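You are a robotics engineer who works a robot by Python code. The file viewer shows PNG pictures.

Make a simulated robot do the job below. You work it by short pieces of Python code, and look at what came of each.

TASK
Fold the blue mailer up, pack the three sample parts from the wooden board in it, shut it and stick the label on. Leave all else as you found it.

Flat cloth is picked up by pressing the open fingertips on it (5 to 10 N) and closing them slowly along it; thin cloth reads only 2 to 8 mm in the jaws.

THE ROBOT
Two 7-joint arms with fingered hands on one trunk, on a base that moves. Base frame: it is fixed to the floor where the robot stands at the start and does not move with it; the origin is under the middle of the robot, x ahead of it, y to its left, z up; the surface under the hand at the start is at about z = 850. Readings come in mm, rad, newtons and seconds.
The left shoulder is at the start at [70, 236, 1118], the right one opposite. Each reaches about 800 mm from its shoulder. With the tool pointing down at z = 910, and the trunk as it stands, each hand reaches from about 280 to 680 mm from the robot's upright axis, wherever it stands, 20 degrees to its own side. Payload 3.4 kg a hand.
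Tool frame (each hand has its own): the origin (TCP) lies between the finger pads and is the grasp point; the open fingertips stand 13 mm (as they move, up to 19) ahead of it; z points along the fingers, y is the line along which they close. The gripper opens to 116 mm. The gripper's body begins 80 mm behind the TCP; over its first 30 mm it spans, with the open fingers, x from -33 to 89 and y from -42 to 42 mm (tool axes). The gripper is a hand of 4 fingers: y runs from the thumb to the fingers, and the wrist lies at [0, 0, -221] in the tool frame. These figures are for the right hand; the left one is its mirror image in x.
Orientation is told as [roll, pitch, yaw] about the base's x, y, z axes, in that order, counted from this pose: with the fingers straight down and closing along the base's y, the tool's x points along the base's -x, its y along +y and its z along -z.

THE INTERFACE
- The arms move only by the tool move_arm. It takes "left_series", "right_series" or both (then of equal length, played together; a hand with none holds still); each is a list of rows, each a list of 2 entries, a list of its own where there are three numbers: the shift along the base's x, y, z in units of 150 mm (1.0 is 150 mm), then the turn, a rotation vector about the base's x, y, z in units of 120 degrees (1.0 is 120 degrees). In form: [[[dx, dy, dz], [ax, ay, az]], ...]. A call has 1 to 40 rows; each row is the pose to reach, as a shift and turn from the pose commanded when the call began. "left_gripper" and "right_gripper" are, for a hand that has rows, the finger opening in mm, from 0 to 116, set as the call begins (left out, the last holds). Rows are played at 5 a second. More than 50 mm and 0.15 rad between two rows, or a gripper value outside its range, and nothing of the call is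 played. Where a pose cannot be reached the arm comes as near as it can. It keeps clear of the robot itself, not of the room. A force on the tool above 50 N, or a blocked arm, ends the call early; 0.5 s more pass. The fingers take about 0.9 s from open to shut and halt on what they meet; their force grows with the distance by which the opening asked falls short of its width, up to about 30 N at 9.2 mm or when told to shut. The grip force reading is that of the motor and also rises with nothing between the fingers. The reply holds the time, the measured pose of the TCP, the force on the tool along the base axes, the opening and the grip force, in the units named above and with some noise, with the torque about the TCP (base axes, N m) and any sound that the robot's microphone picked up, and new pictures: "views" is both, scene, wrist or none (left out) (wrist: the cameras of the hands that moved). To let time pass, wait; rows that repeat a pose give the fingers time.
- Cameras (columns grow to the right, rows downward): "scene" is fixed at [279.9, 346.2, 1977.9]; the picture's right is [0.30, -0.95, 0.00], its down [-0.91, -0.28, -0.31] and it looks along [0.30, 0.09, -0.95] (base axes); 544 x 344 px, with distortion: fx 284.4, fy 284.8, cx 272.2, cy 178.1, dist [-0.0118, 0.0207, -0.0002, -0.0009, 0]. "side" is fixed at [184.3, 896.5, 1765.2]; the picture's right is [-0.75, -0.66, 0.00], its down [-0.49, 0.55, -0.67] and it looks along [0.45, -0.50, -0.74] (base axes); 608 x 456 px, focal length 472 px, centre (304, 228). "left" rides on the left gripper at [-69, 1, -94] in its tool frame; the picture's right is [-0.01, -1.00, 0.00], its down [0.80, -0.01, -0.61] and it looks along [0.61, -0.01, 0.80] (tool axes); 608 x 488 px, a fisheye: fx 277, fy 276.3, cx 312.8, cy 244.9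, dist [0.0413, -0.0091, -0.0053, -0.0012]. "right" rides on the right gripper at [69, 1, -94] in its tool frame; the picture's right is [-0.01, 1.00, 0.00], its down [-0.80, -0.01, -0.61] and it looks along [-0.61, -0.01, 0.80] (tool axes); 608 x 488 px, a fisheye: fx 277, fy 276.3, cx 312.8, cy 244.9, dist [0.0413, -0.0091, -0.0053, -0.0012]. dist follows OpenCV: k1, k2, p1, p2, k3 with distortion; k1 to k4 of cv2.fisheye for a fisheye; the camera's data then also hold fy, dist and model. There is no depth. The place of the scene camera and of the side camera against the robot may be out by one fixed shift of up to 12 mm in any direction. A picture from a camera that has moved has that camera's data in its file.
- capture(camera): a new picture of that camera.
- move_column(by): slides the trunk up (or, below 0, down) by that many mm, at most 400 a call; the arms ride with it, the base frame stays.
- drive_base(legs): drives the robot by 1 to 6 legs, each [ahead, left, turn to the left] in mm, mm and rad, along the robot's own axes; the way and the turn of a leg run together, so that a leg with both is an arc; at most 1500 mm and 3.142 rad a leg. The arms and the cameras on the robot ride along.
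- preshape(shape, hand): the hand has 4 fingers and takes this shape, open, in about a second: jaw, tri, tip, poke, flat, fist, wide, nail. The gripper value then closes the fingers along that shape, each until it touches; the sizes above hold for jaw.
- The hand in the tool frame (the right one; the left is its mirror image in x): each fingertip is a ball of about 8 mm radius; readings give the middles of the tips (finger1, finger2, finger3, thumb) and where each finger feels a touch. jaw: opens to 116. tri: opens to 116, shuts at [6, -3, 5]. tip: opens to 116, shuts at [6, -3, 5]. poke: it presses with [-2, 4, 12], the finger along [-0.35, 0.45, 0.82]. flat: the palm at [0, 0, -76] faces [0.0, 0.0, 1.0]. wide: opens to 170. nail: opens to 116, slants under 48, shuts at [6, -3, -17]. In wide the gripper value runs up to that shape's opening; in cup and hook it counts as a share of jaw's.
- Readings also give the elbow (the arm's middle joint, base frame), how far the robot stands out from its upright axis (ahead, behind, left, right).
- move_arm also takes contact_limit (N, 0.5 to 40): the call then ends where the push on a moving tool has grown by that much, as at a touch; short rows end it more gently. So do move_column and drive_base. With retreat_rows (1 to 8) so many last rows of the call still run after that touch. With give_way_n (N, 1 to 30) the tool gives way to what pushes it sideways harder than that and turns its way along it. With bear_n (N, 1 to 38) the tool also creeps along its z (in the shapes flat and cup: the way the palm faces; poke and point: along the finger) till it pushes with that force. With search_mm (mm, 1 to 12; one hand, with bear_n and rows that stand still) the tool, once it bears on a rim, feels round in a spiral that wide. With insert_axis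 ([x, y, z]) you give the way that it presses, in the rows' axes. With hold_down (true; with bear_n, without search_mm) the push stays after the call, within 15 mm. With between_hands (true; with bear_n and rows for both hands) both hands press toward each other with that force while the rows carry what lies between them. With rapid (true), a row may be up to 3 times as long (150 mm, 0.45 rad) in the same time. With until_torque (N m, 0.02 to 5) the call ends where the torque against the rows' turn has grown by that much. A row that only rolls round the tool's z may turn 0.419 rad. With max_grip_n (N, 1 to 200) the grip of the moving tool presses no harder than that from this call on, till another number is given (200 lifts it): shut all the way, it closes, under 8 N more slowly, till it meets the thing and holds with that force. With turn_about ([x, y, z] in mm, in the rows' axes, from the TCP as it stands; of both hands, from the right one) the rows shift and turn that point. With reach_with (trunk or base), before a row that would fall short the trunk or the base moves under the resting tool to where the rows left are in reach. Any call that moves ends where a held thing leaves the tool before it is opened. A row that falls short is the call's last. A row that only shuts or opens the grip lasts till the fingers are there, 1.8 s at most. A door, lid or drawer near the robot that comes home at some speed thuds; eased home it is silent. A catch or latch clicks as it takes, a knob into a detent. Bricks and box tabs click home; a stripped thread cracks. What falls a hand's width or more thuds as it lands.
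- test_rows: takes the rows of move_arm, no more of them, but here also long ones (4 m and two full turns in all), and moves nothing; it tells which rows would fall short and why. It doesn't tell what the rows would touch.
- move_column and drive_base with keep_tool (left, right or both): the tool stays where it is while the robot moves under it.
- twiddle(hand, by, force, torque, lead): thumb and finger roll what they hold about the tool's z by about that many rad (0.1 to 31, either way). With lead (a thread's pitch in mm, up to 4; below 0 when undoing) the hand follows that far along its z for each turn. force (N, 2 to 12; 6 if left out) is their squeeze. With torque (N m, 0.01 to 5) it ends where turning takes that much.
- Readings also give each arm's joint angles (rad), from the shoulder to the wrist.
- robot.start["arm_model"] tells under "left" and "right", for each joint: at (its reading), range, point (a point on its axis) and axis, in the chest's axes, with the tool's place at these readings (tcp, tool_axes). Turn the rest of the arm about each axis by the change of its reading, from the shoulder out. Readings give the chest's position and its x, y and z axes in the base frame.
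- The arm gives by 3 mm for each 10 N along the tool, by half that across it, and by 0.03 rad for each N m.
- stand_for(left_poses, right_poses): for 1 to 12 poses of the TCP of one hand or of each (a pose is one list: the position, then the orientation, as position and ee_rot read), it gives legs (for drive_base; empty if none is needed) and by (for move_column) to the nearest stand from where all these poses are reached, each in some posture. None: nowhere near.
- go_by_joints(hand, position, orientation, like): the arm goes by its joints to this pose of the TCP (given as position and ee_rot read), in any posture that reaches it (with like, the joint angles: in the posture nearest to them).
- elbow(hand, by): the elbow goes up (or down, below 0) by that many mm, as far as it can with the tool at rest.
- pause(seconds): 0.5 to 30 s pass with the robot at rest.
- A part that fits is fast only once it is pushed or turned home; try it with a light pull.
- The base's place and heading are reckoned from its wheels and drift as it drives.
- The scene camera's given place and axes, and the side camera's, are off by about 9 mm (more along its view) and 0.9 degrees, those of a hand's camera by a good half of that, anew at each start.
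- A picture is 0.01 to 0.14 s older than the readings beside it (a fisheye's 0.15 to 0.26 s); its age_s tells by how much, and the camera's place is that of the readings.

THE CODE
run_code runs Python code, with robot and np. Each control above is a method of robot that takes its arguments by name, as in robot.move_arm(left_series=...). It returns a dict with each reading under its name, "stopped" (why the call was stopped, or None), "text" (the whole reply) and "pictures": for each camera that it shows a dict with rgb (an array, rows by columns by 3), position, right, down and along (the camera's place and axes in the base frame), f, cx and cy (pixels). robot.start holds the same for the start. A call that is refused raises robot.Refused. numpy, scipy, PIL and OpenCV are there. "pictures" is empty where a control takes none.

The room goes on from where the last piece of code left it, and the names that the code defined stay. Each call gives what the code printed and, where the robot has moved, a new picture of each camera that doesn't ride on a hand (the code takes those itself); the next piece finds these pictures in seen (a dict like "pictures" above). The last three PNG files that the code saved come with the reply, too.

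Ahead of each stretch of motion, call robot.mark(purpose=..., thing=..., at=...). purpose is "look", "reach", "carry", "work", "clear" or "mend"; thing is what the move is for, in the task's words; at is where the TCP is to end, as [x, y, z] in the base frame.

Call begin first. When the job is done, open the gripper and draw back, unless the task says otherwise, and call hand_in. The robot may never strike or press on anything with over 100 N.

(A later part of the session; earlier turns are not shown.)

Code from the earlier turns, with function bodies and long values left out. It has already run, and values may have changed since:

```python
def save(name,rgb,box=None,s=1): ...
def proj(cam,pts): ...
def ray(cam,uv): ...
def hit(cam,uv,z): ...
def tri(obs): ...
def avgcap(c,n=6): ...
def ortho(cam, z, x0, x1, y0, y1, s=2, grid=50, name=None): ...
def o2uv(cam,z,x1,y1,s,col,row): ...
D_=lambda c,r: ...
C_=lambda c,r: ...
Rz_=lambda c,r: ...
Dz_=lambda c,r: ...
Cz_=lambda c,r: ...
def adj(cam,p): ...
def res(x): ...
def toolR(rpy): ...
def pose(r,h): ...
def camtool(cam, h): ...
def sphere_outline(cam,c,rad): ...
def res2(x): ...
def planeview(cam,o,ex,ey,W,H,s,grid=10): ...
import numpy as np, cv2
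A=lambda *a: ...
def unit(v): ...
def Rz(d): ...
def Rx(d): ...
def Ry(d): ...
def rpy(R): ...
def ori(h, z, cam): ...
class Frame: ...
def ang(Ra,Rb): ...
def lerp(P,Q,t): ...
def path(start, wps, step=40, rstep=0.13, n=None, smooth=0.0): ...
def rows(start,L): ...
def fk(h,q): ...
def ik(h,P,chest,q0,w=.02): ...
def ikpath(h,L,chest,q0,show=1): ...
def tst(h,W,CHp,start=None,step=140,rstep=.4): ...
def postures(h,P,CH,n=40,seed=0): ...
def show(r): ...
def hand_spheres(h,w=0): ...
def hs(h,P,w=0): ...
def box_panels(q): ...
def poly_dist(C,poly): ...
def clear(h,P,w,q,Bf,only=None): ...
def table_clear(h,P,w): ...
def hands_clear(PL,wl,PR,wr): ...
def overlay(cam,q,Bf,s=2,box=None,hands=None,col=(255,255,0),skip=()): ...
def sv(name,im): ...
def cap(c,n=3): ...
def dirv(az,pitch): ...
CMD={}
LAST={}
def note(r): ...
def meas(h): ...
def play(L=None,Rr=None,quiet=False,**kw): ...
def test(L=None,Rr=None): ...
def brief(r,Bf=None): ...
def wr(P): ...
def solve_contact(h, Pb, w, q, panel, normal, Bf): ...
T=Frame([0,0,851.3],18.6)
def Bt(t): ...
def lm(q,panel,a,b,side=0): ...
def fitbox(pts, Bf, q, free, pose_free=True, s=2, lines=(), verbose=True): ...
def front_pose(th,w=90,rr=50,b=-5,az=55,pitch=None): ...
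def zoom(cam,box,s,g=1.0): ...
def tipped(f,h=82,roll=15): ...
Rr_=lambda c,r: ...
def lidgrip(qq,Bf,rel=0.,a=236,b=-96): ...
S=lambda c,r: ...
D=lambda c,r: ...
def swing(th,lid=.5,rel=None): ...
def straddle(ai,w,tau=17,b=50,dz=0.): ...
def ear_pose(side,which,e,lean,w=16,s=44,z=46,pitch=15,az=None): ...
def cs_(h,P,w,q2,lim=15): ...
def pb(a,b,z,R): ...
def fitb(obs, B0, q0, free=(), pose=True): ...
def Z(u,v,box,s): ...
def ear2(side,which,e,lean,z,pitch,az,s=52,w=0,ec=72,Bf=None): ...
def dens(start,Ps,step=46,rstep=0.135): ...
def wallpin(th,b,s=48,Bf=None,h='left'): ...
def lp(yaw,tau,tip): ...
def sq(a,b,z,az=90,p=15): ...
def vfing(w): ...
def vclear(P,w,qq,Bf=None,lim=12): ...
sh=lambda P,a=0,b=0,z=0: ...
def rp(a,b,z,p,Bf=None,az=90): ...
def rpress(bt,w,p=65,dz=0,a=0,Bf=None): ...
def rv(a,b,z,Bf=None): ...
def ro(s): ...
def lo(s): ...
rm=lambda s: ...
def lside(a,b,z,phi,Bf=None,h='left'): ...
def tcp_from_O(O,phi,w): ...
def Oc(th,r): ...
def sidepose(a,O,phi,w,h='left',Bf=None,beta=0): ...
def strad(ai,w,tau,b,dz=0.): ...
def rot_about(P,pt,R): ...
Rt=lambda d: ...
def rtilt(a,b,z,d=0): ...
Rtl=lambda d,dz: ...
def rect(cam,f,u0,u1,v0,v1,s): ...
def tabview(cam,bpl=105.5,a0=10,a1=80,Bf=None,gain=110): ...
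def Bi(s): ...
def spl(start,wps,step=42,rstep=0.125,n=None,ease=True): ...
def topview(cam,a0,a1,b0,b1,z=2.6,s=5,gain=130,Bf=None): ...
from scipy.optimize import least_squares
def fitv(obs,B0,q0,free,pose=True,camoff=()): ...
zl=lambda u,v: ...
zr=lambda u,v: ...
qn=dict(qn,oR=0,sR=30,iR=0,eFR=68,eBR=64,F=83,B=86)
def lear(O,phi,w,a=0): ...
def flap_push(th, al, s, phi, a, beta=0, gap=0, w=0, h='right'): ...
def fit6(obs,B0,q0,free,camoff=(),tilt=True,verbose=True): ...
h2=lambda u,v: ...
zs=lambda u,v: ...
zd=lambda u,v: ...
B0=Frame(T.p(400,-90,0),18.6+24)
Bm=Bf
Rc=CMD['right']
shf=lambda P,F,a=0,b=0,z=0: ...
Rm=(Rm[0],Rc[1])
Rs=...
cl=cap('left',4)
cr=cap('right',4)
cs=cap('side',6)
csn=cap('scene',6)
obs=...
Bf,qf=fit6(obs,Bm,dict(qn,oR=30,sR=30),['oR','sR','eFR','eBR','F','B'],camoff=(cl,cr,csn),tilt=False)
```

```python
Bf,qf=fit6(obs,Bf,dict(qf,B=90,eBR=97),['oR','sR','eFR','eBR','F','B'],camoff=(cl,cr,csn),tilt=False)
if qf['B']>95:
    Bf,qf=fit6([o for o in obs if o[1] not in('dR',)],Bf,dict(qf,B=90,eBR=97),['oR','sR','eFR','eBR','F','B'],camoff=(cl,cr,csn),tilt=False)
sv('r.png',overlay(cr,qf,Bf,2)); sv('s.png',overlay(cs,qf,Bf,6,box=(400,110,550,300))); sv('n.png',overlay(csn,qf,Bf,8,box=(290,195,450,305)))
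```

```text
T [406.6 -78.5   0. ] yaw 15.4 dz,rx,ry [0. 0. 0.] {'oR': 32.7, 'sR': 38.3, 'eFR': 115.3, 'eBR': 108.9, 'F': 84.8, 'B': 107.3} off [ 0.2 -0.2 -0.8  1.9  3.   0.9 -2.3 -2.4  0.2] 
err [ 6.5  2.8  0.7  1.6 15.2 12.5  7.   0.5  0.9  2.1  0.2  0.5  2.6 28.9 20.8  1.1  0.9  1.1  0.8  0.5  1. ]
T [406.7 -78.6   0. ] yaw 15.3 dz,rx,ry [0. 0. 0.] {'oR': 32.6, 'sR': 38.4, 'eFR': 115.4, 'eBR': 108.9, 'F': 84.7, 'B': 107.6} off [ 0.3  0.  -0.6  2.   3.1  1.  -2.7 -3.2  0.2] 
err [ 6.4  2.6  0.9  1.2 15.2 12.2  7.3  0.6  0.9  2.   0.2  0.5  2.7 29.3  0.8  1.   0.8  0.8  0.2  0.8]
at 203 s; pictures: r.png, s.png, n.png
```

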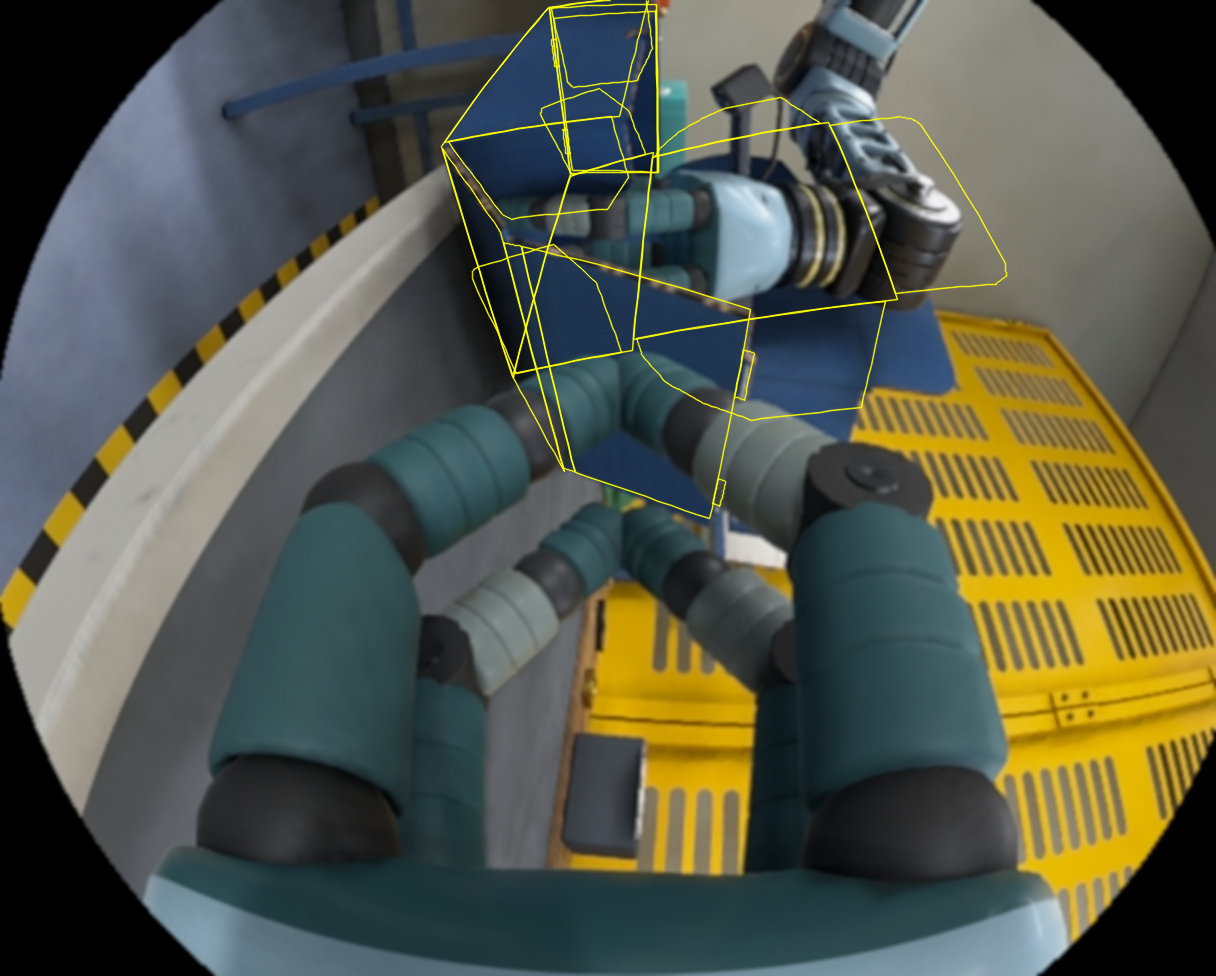

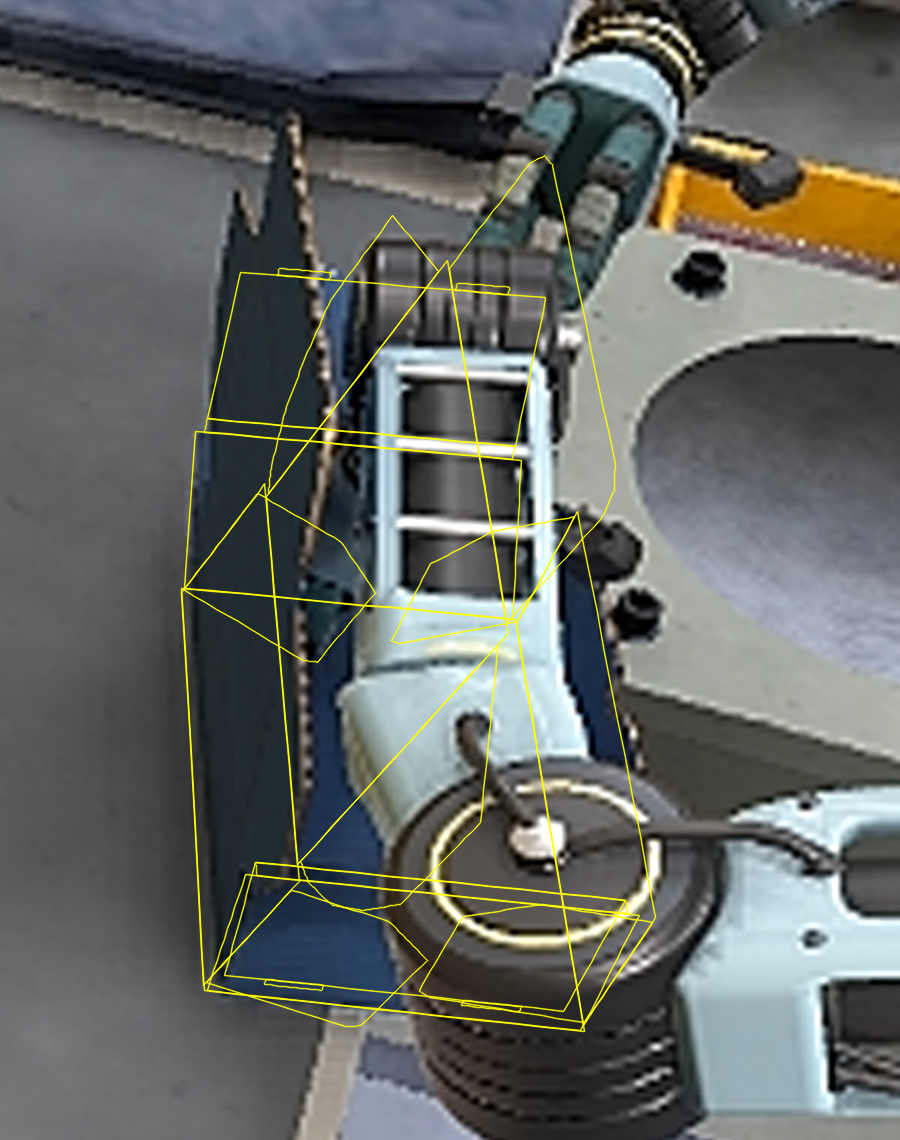

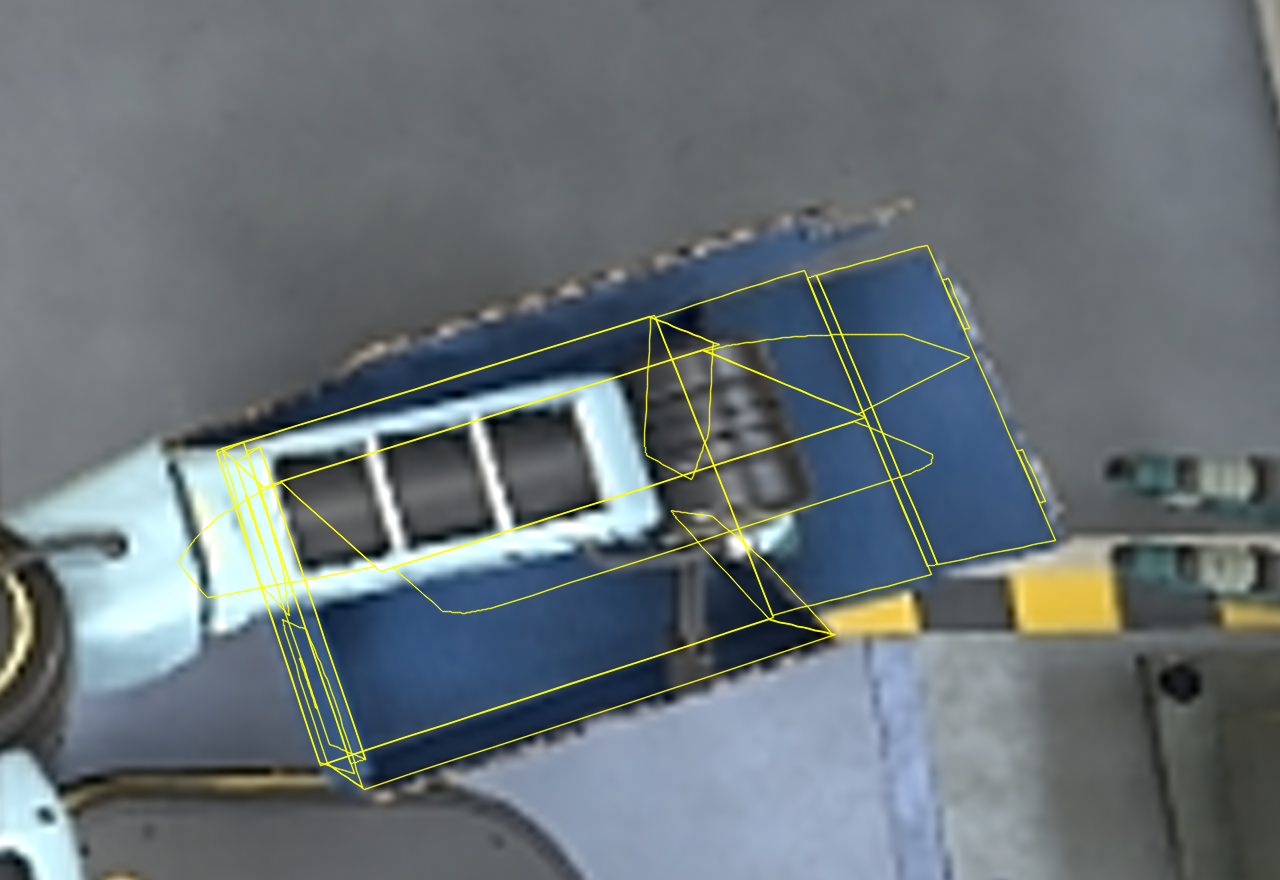

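```python
B=Bf; qn=dict(qf,B=88,eBR=100)
L_=CMD['left']; L1=(L_[0]+A(0,0,3.5),L_[1])
L2=(L1[0]+T.R@A(72,0,0),L1[1])
Ls=[L1]+spl(L1,[L2],step=16)+[(L2[0]-A(0,0,3),L2[1])]
test(L=Ls)
robot.mark(purpose='mend',thing='blue mailer (sliding it back onto the table)',at=L2[0].round(0).tolist())
r=play(L=Ls)
cl=cap('left',4); cr=cap('right',4); cs=cap('side',6); csn=cap('scene',6)
sv('l.png',cv2.resize(zoom(cl,(0,0,608,488),1,0.7),None,fx=2,fy=2,interpolation=cv2.INTER_CUBIC)); sv('r.png',cv2.resize(zoom(cr,(0,0,608,488),1,0.7),None,fx=2,fy=2,interpolation=cv2.INTER_CUBIC)); sv('n.png',zoom(csn,(290,180,450,290),8,0.8))
```

```text
8 rows: every row is in reach
t 204.9 stopped: None ['left_touch: [[-21.4, 5.8, 1.6], [17.5, 1.0, 0.9], [19.2, -2.7, 3.1], [-16.9, -6.0, 6.0]]', "left joints allow a turn about the tool's z of: [5.411, -0.524]", 'stops so far: 1, the hardest at 54 N']
  left box pos [  62.  -113.2   14.2] err [-0.  -1.7  1.5] 0.005 F [-1.2  0.3  7.4] T [0.05 0.06 0.06] w 13.3 g 9.8
  right box pos [ -70.5 -259.3   80.2] err [-0.2  2.7 -1.2] 0.007 F [-0.6  0.3  0.4] T [0.03 0.01 0.  ] w 0.2 g 29.8
at 205 s; pictures: scene, side, l.png, r.png, n.png
```

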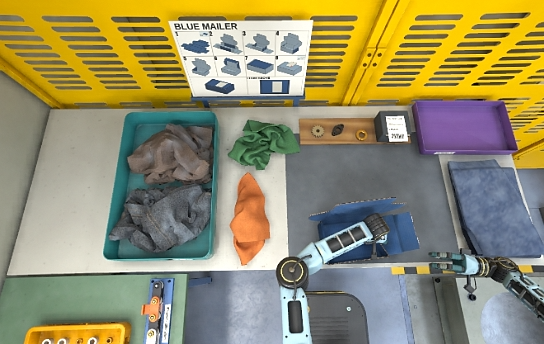

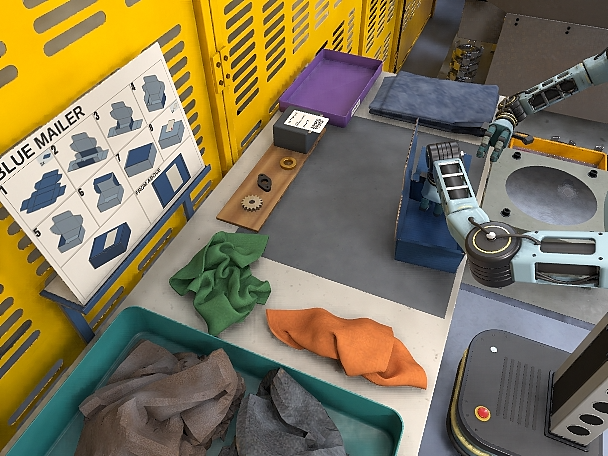

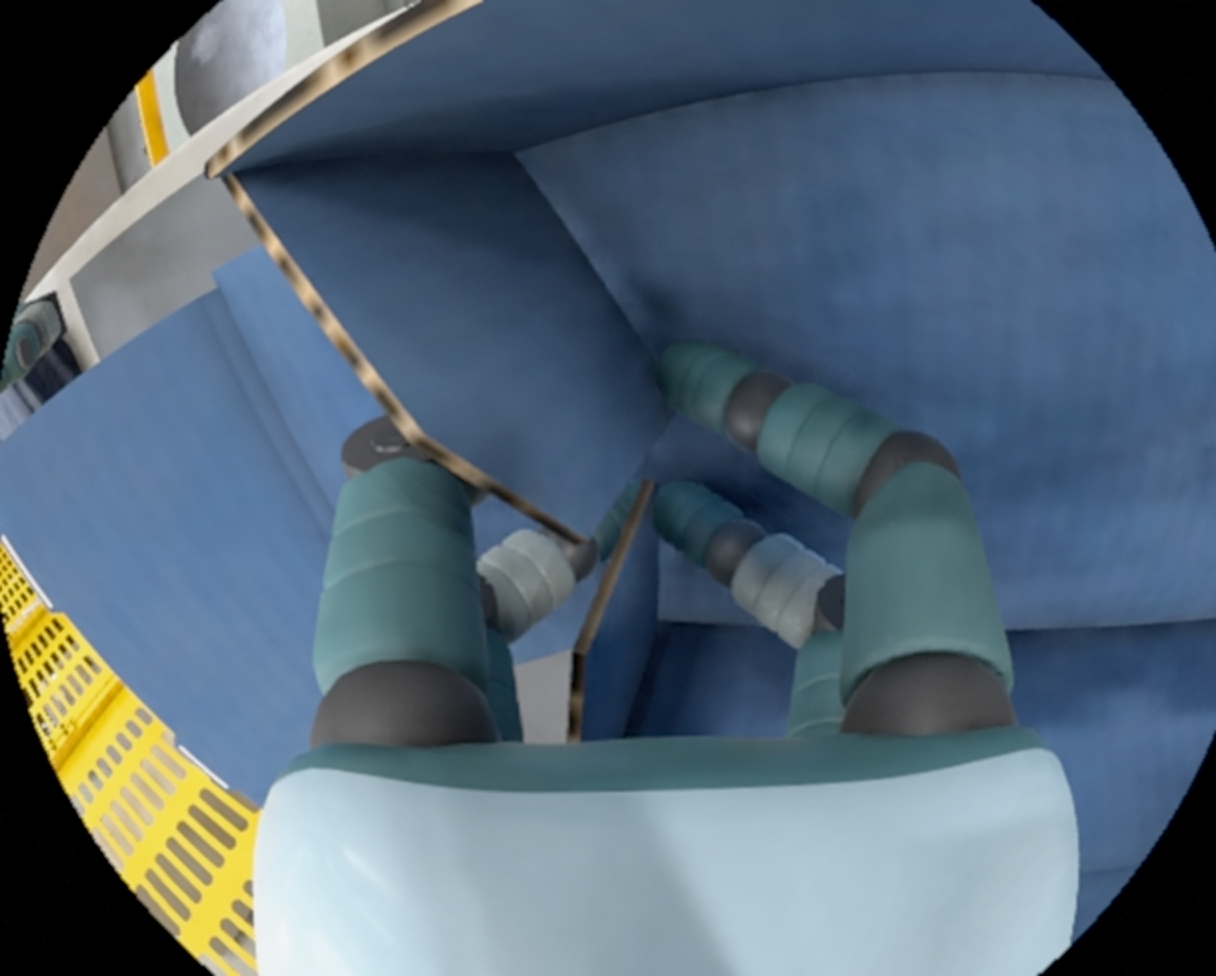

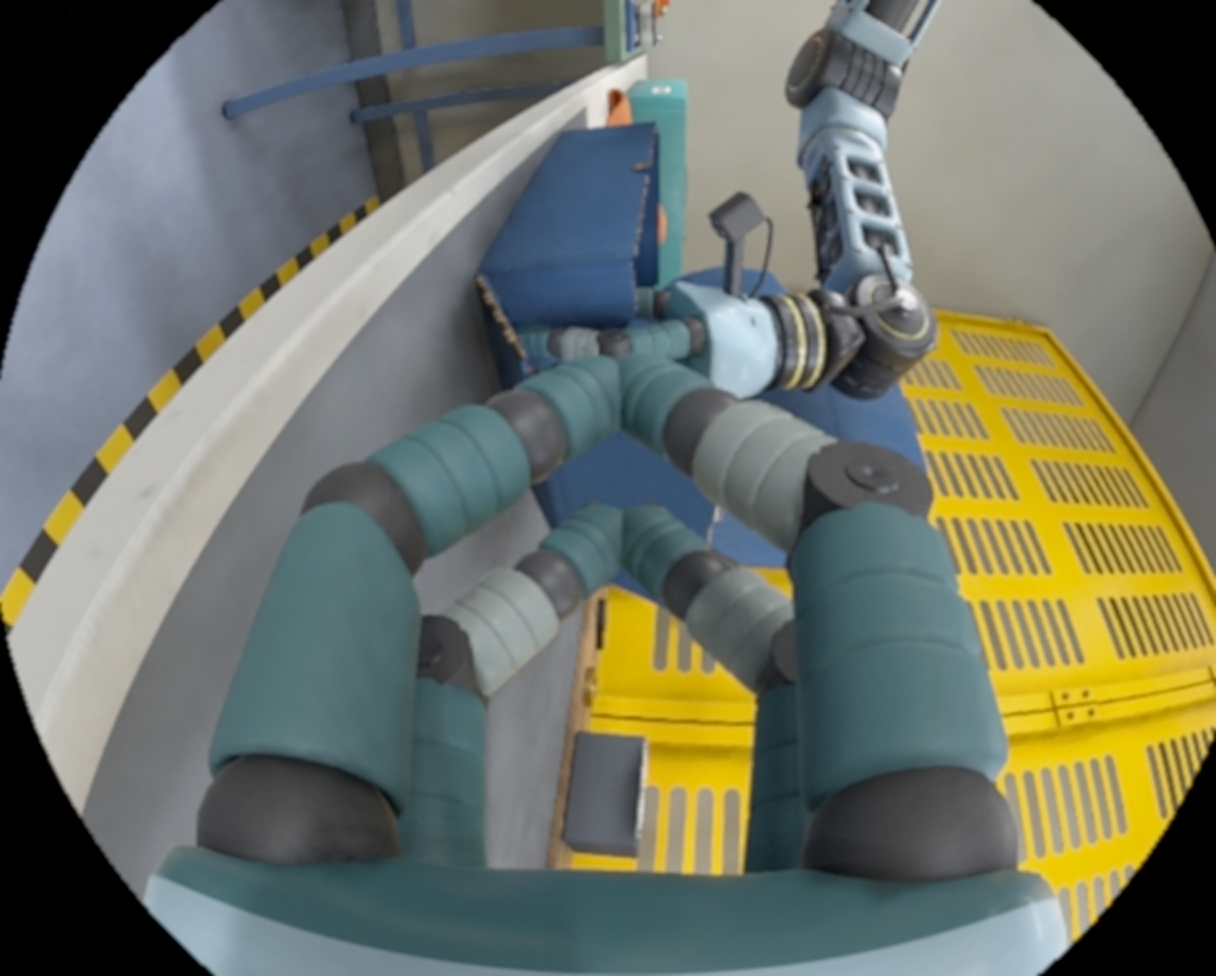

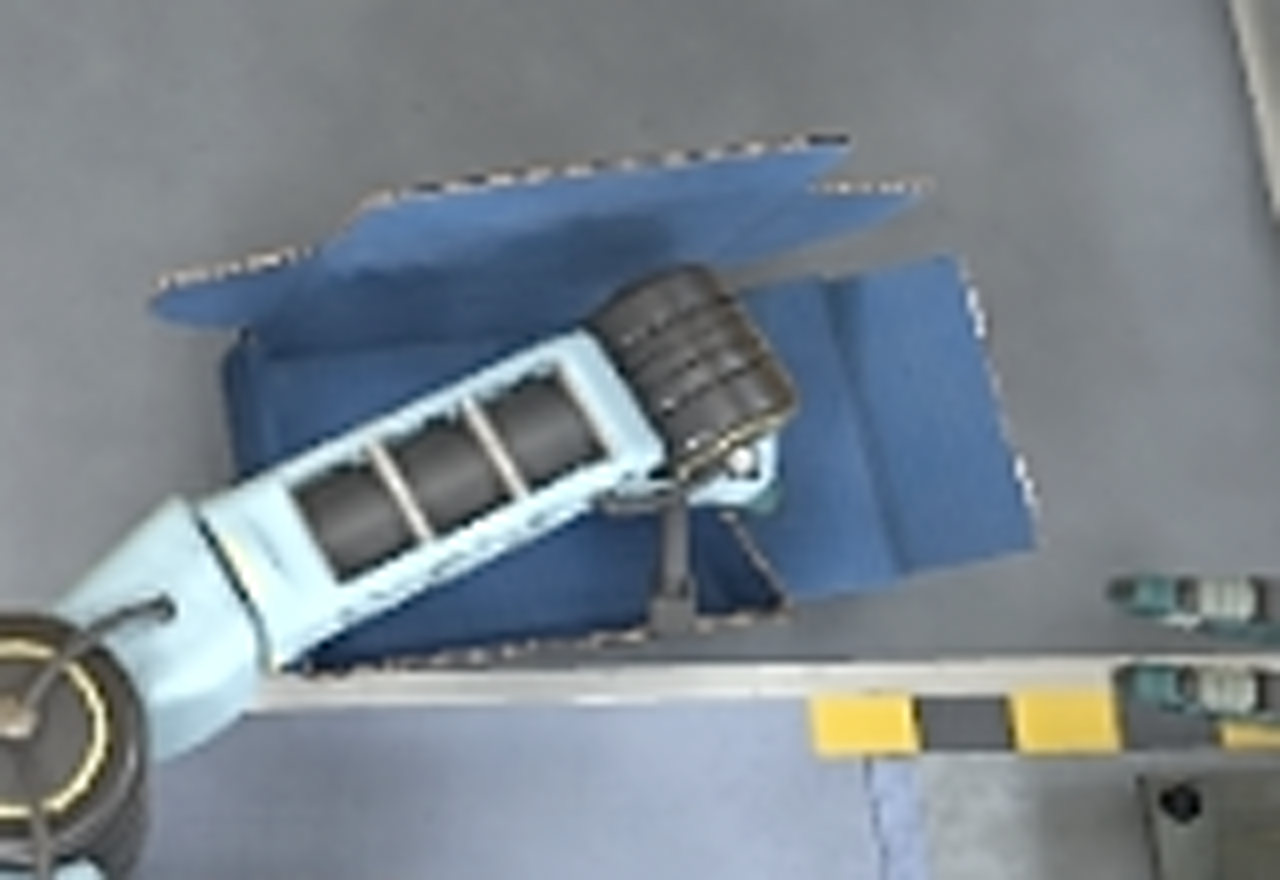

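```python
zs=lambda u,v:np.array([290+u/8,180+v/8])
obs=[(cl,'eFR',0,h2(514,153),.5),(cl,'F',3,h2(210,172),1),(cl,'eFR',4,h2(412,440),1),(cl,'eFR',3,h2(590,543),1),(cl,'eBR',3,h2(579,652),1),(cl,'eBR',2,h2(648,484),1),(cl,'eBR',0,h2(659,621),.5),(cl,'oR',3,h2(212,271),1),
(cr,'F',0,h2(479,276),1),(cr,'F',3,h2(637,256),1),(cr,'F',2,h2(655,124),1),
(csn,'dR',5,zs(930,182),1),(csn,'dL',5,zs(160,280),1),(csn,'F',3,zs(788,612),1),(csn,'iR',2,zs(960,258),1),(csn,'iR',3,zs(1038,545),1),(csn,'oR',3,zs(897,578),1),(csn,'oR',2,zs(825,278),1)]
Bf,qf=fit6(obs,Frame(T.p(495,-78,0),18.6+5),dict(qn,B=87),['oR','sR','eFR','eBR','F','B'],camoff=(cl,cr,csn),tilt=False)
sv('l.png',overlay(cl,qf,Bf,2)); sv('s.png',overlay(cs,qf,Bf,6,box=(370,100,520,290)))
for h in ('left','right'):
    P=meas(h); print(h,Bf.I(P)[0].round(1),Bf.I(P)[1].round(2).tolist(),[Bf.inv(P[0]+P[1]@np.array(t)).round(0).tolist() for t in LAST[h+'_fingertips']])
```

```text
T [490.  -79.2   0. ] yaw 5.6 dz,rx,ry [ 0. -0.  0.] {'oR': 28.3, 'sR': 35.5, 'eFR': 113.6, 'eBR': 102.8, 'F': 84.8, 'B': 86.9} off [ 1.8  1.4  1.3  0.3 -0.8  3.6 -2.4 -0.5 -0.4] 
err [2.7 0.9 0.9 1.  0.7 1.9 3.9 1.9 1.9 2.4 0.4 0.6 0.5 0.4 0.8 0.1 0.2 0.6]
left [ -2.6 -92.3  14.2] [[0.97, -0.24, -0.08], [-0.25, -0.92, -0.3], [-0.0, 0.31, -0.95]] [[-24.0, -98.0, 14.0], [14.0, -103.0, 15.0], [18.0, -90.0, 11.0], [-18.0, -81.0, 10.0]]
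right [-108.5 -258.7   80.2] [[-0.97, 0.02, 0.26], [0.26, 0.09, 0.96], [-0.0, 1.0, -0.09]] [[-125.0, -249.0, 84.0], [-89.0, -259.0, 85.0], [-89.0, -260.0, 77.0], [-126.0, -252.0, 76.0]]
at 205 s; pictures: l.png, s.png
```

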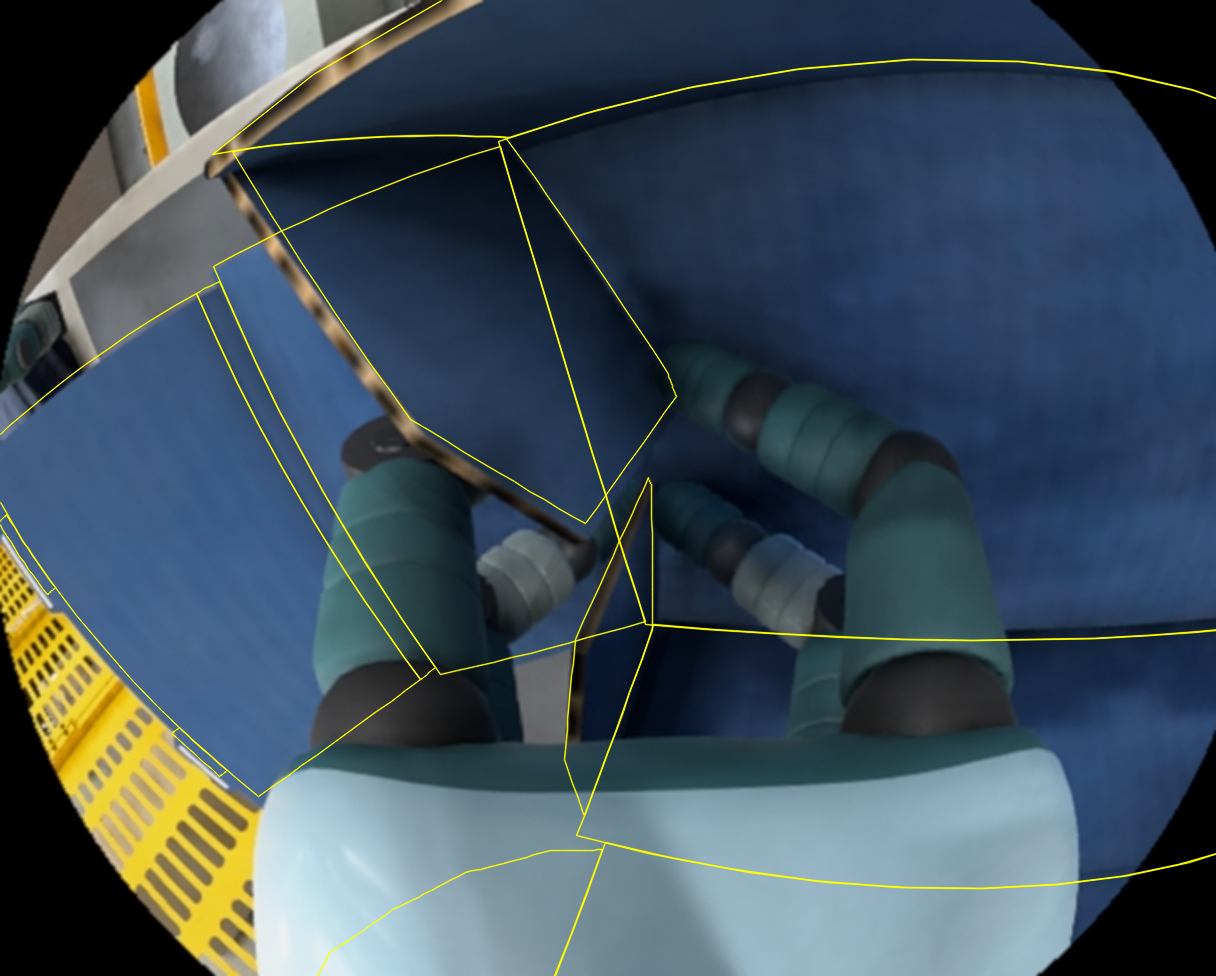

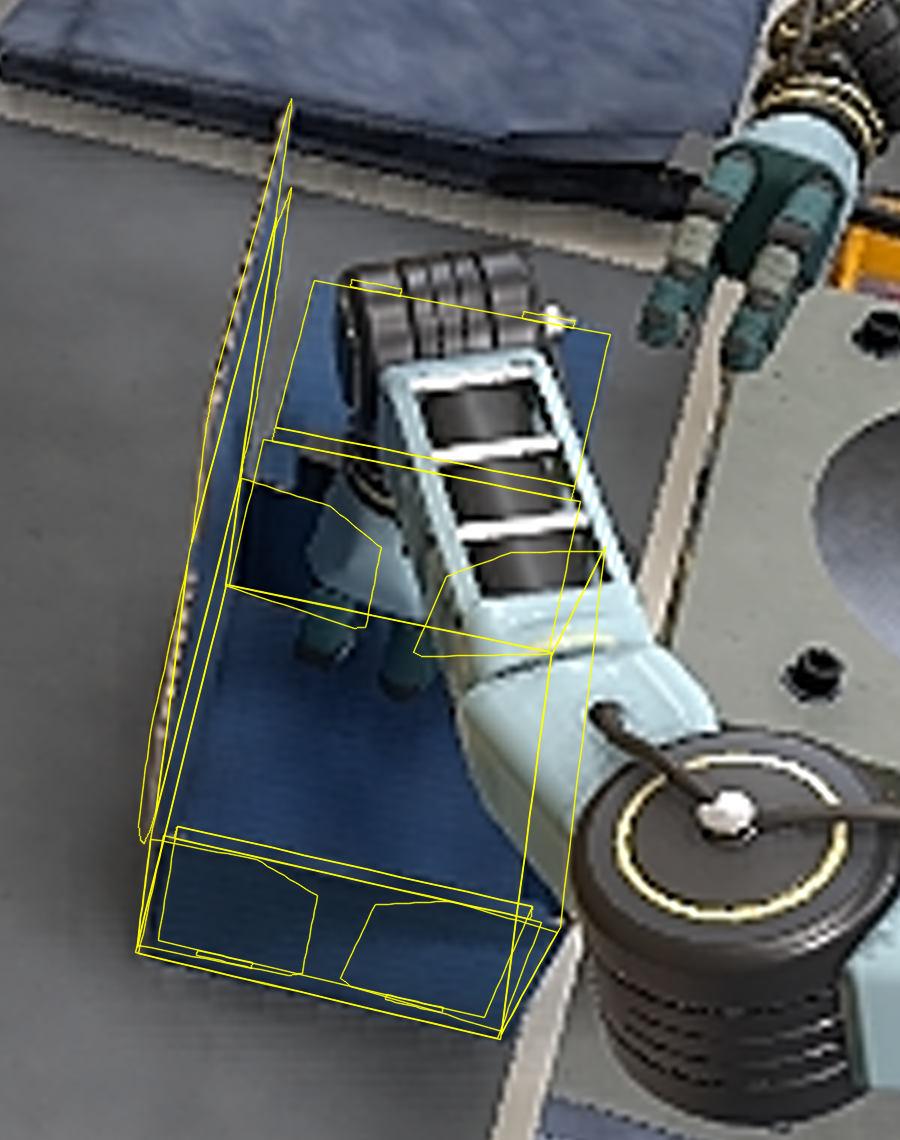

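```python
B=Bf; qn=dict(qf,oR=29,sR=36)
L_=CMD['left']; ydir=L_[1][:,1]*np.sign(L_[1][2,1])
La=[(L_[0]+ydir*d-A(0,0,1),L_[1]) for d in (6,13,17)]
Ls=La+spl(La[-1],[sh(La[-1],z=50),lside(-3,-92,100,80),lside(0,-30,92,88),lside(0,28,62,90),lside(0,33,26,90)],step=34)+[lside(0,33,z,90) for z in (17,12,8,8)]
from scipy.optimize import brentq
def touchpose(th,al,dz,phi,w=0,gap=0,a=0):
    q_=dict(qn,oR=th,sR=al,iR=0); zc=1.3+73.3*np.sin(np.radians(th))+dz
    def f(b):
        c_=clear('right',lside(a,b,zc,phi,B,'right'),w,q_,B)
        return min(c_[k][0] for k in ('oR','sR','iR'))-gap
    b=113.5+73.3*np.cos(np.radians(th))+60
    while f(b)>0.05: b-=max(0.05,f(b)*0.8)
    return lside(a,b,zc,phi,B,'right')
RP0=touchpose(29,36,2,20,gap=16)
Rs=[CMD['right']]*3+spl(CMD['right'],[lside(-30,255,60,15,B,'right'),RP0],n=len(Ls)-3)
q1=dict(qn,eFR=78,eBR=80)
for PL,PR in zip(Ls,Rs):
    hc=hands_clear(PL,40,PR,0); hc=hc[0] if isinstance(hc,tuple) else hc
    print(B.I(PL)[0].round(0),cs_('left',PL,40,q1,9),'|',B.I(PR)[0].round(0),cs_('right',PR,0,q1,18),np.round(table_clear('right',PR,0)[0]),round(float(hc)))
test(L=Ls,Rr=Rs)
```

```text
[ -4. -96.  14.] {'base': (-8.1, 7), 'eFR': (-9.6, 4), 'eBR': (-9.0, 5), 'oR': (-2.4, 7)} | [-108. -261.   81.] {} 42.0 130
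[  -6. -103.   16.] {'base': (-8.3, 7), 'eFR': (-9.2, 5), 'eBR': (-2.8, 5), 'oR': (-3.6, 7)} | [-108. -261.   81.] {} 42.0 123
[  -7. -106.   17.] {'base': (-7.1, 7), 'eFR': (-7.7, 5), 'eBR': (1.0, 5), 'oR': (-4.3, 7)} | [-108. -261.   81.] {} 42.0 119
[  -7. -106.   37.] {'eFR': (-8.0, 5), 'eBR': (1.5, 5)} | [-103. -263.   81.] {} 42.0 117
[  -7. -106.   70.] {'eFR': (0.5, 7)} | [ -96. -266.   80.] {} 41.0 119
[  -6. -103.   88.] {} | [ -88. -267.   79.] {} 41.0 122
[ -4. -97.  98.] {} | [ -80. -268.   77.] {} 40.0 126
[ -1. -74.  98.] {} | [ -71. -268.   75.] {} 38.0 141
[ -0. -41.  94.] {} | [ -62. -268.   73.] {} 36.0 165
[ 0. -9. 86.] {} | [ -52. -265.   70.] {} 34.0 190
[ 0. 21. 71.] {} | [ -42. -262.   66.] {} 31.0 212
[ 0. 32. 41.] {} | [ -32. -256.   61.] {} 27.0 215
[ 0. 33. 26.] {} | [ -23. -249.   56.] {} 23.0 209
[ 0. 33. 17.] {'base': (1.4, 7)} | [ -15. -240.   51.] {} 19.0 200
[ 0. 33. 12.] {'base': (-3.6, 7)} | [  -9. -231.   46.] {} 14.0 190
[ 0. 33.  8.] {'base': (-7.6, 7)} | [  -3. -221.   41.] {} 10.0 180
[ 0. 33.  8.] {'base': (-7.6, 7)} | [   0. -217.   39.] {'iR': (16.0, 7)} 8.0 176
17 rows: every row is in reach
at 205 s; pictures: scene, side
```

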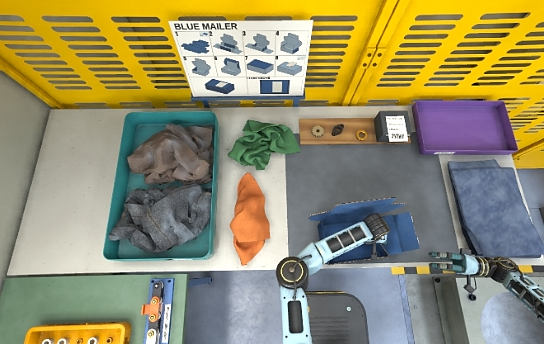

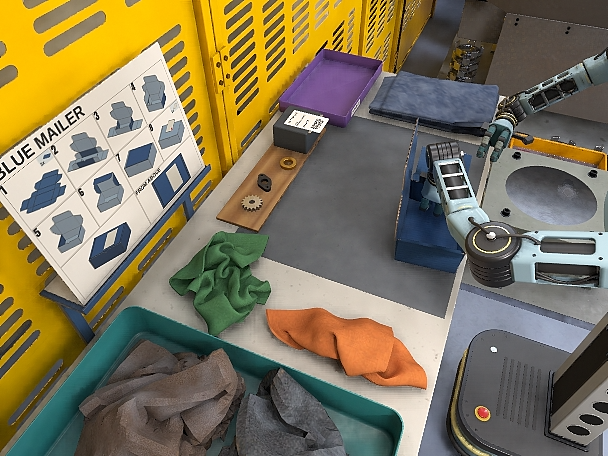

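```python
La=[(L_[0]+ydir*d-A(0,0,1),L_[1]) for d in (8,17,22)]
Ls=La+spl(La[-1],[sh(La[-1],z=30,b=-3),sh(La[-1],z=76,b=-2)],step=34,ease=False)
robot.mark(purpose='clear',thing='right ears of the blue mailer',at=Ls[-1][0].round(0).tolist())
r=play(L=Ls,left_gripper=50)
Ls=spl(CMD['left'],[lside(-2,-75,100,82),lside(0,-15,88,89),lside(0,34,58,90),lside(0,38,26,90)],step=36)+[lside(0,38,z,90) for z in (17,12,8,8)]
RP0=touchpose(29,36,6,23,gap=22)
Rs=spl(CMD['right'],[lside(-30,257,62,16,B,'right'),RP0],n=len(Ls))
print(B.I(RP0)[0],table_clear('right',RP0,0),cs_('right',RP0,0,q1,30))
cl=cap('left'); sv('l0.png',overlay(cl,q1,B,2))
```

```text
t 206.7 stopped: None ["left joints allow a turn about the tool's z of: [5.585, -0.349]", 'stops so far: 1, the hardest at 54 N']
  left box pos [  -8.2 -114.4   91.6] err [-0.  -1.5 -2.9] 0.006 F [ 0.1 -0.5 -0.2] T [ 0.02 -0.04  0.  ] w 50.3 g 0.0
  right box pos [-108.  -260.2   79.3] err [-0.2  1.1 -2.1] 0.006 F [-0.1  0.   0.6] T [ 0.03 -0.03  0.04] w 0.2 g 30.2
[   0.    -225.21    42.837] (np.float64(14.4), 3) {'sR': (28.2, 7), 'iR': (22.0, 7)}
at 207 s; pictures: scene, side, l0.png
```

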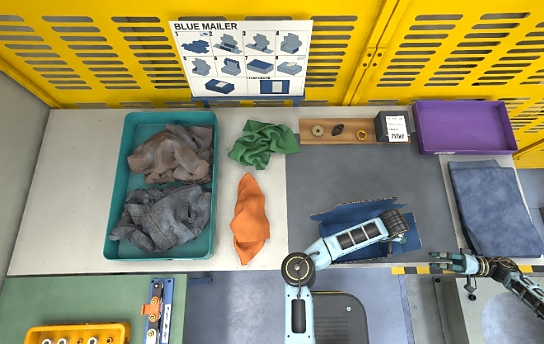

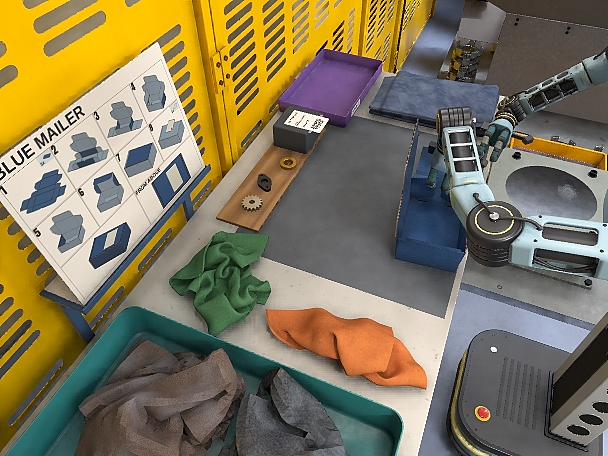

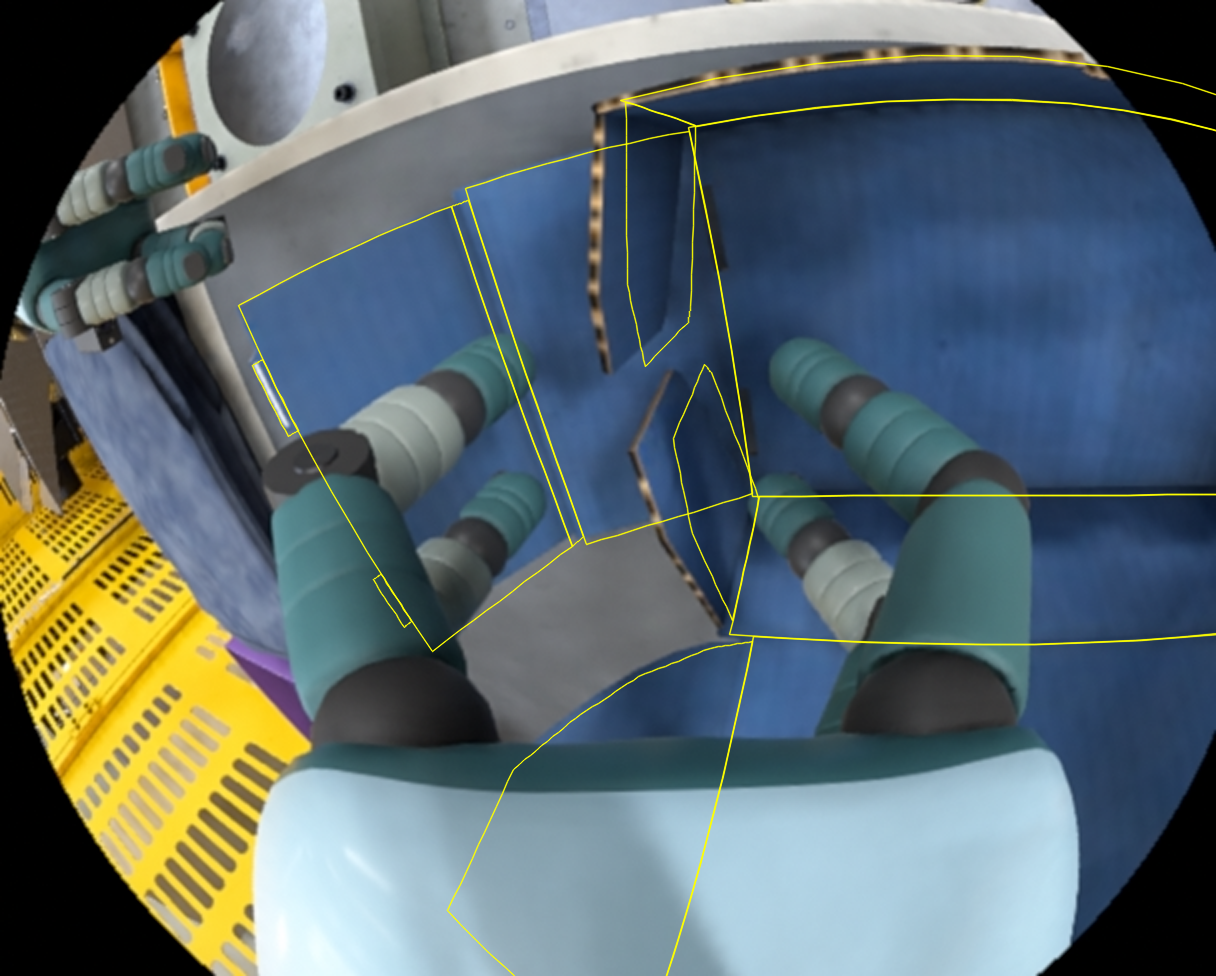

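```python
cr=cap('right')
obs=[(cl,'F',3,h2(597,105),1),(cl,'eFR',3,h2(608,372),1),(cl,'eFR',4,h2(592,290),1),(cl,'eBR',3,h2(670,372),1),(cl,'eBR',4,h2(633,450),1),(cl,'B',1,h2(722,634),1),(cl,'oR',3,h2(452,192),1),(cl,'iR',3,h2(240,303),1),(cl,'eFR',0,h2(683,135),.5),(cl,'taR',3,h2(287,430),.5),(cl,'taR',2,h2(256,365),.5)]
Bf,qf=fit6(obs,B,q1,['oR','sR','eFR','eBR','F','B'],camoff=(),tilt=False)
print(B.inv(Bf.o))
B=Frame((Bf.o*0.7+B.o*0.3),Bf.deg*0.5+B.deg*0.5); qn=dict(qf)
Ls=spl(CMD['left'],[lside(-2,-75,100,82),lside(0,-15,88,89),lside(0,34,58,90),lside(0,38,26,90)],step=36)+[lside(0,38,z,90) for z in (17,12,8,8)]
RP0=touchpose(qn['oR'],qn['sR'],9,23,gap=18)
Rs=spl(CMD['right'],[lside(-30,257,62,16,B,'right'),RP0],n=len(Ls))
print(B.I(RP0)[0],table_clear('right',RP0,0),cs_('right',RP0,0,qn,30))
test(L=Ls,Rr=Rs)
robot.mark(purpose='reach',thing='floor and right side wall of the blue mailer',at=RP0[0].round(0).tolist())
r=play(L=Ls,Rr=Rs,left_gripper=26)
cl=cap('left'); cr=cap('right'); sv('l.png',overlay(cl,qn,B,2)); sv('r.png',overlay(cr,qn,B,2))
```

```text
T [494.1 -85.5   0. ] yaw 4.6 dz,rx,ry [ 0. -0.  0.] {'oR': 24.7, 'sR': 44.6, 'eFR': 74.7, 'eBR': 82.3, 'F': 83.6, 'B': 103.5} off [] 
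err [ 1.3  2.   1.2  0.8 21.8 25.1  1.3  0.4  1.1  0.5  0.9]
[ 3.52 -6.64  0.  ]
[   0.    -222.491   40.936] (np.float64(12.5), 3) {'oR': (28.2, 7), 'sR': (24.1, 7), 'iR': (18.0, 7)}
12 rows: every row is in reach
t 210.5 stopped: stopped in row 12 (left hand): the held thing left the tool; the commanded pose is now the measured one ['left_touch: [[-16.1, 23.7, 13.8], [20.1, 22.8, 13.9], [21.0, -25.4, 13.9], [-17.1, -23.0, 13.7]]', "left joints allow a turn about the tool's z of: [5.76, -0.175]", "right joints allow a turn about the tool's z of: [1.92, -4.363]", 'stops so far: 1, the hardest at 54 N', 'stopped in row 12 (left hand): the held thing left the tool; the commanded pose is now the measured one']
  left box pos [ 1.4 37.  16.4] err [0. 0. 0.] 0.0 F [-0.2 -0.  10.3] T [-0.01  0.01  0.06] w 24.3 g 0.0
  right box pos [   1.1 -222.    39.4] err [0. 0. 0.] 0.0 F [-0.9  0.  -0.2] T [-0.03 -0.03  0.  ] w 0.2 g 30.1
at 210 s; pictures: scene, side, l.png, r.png
```

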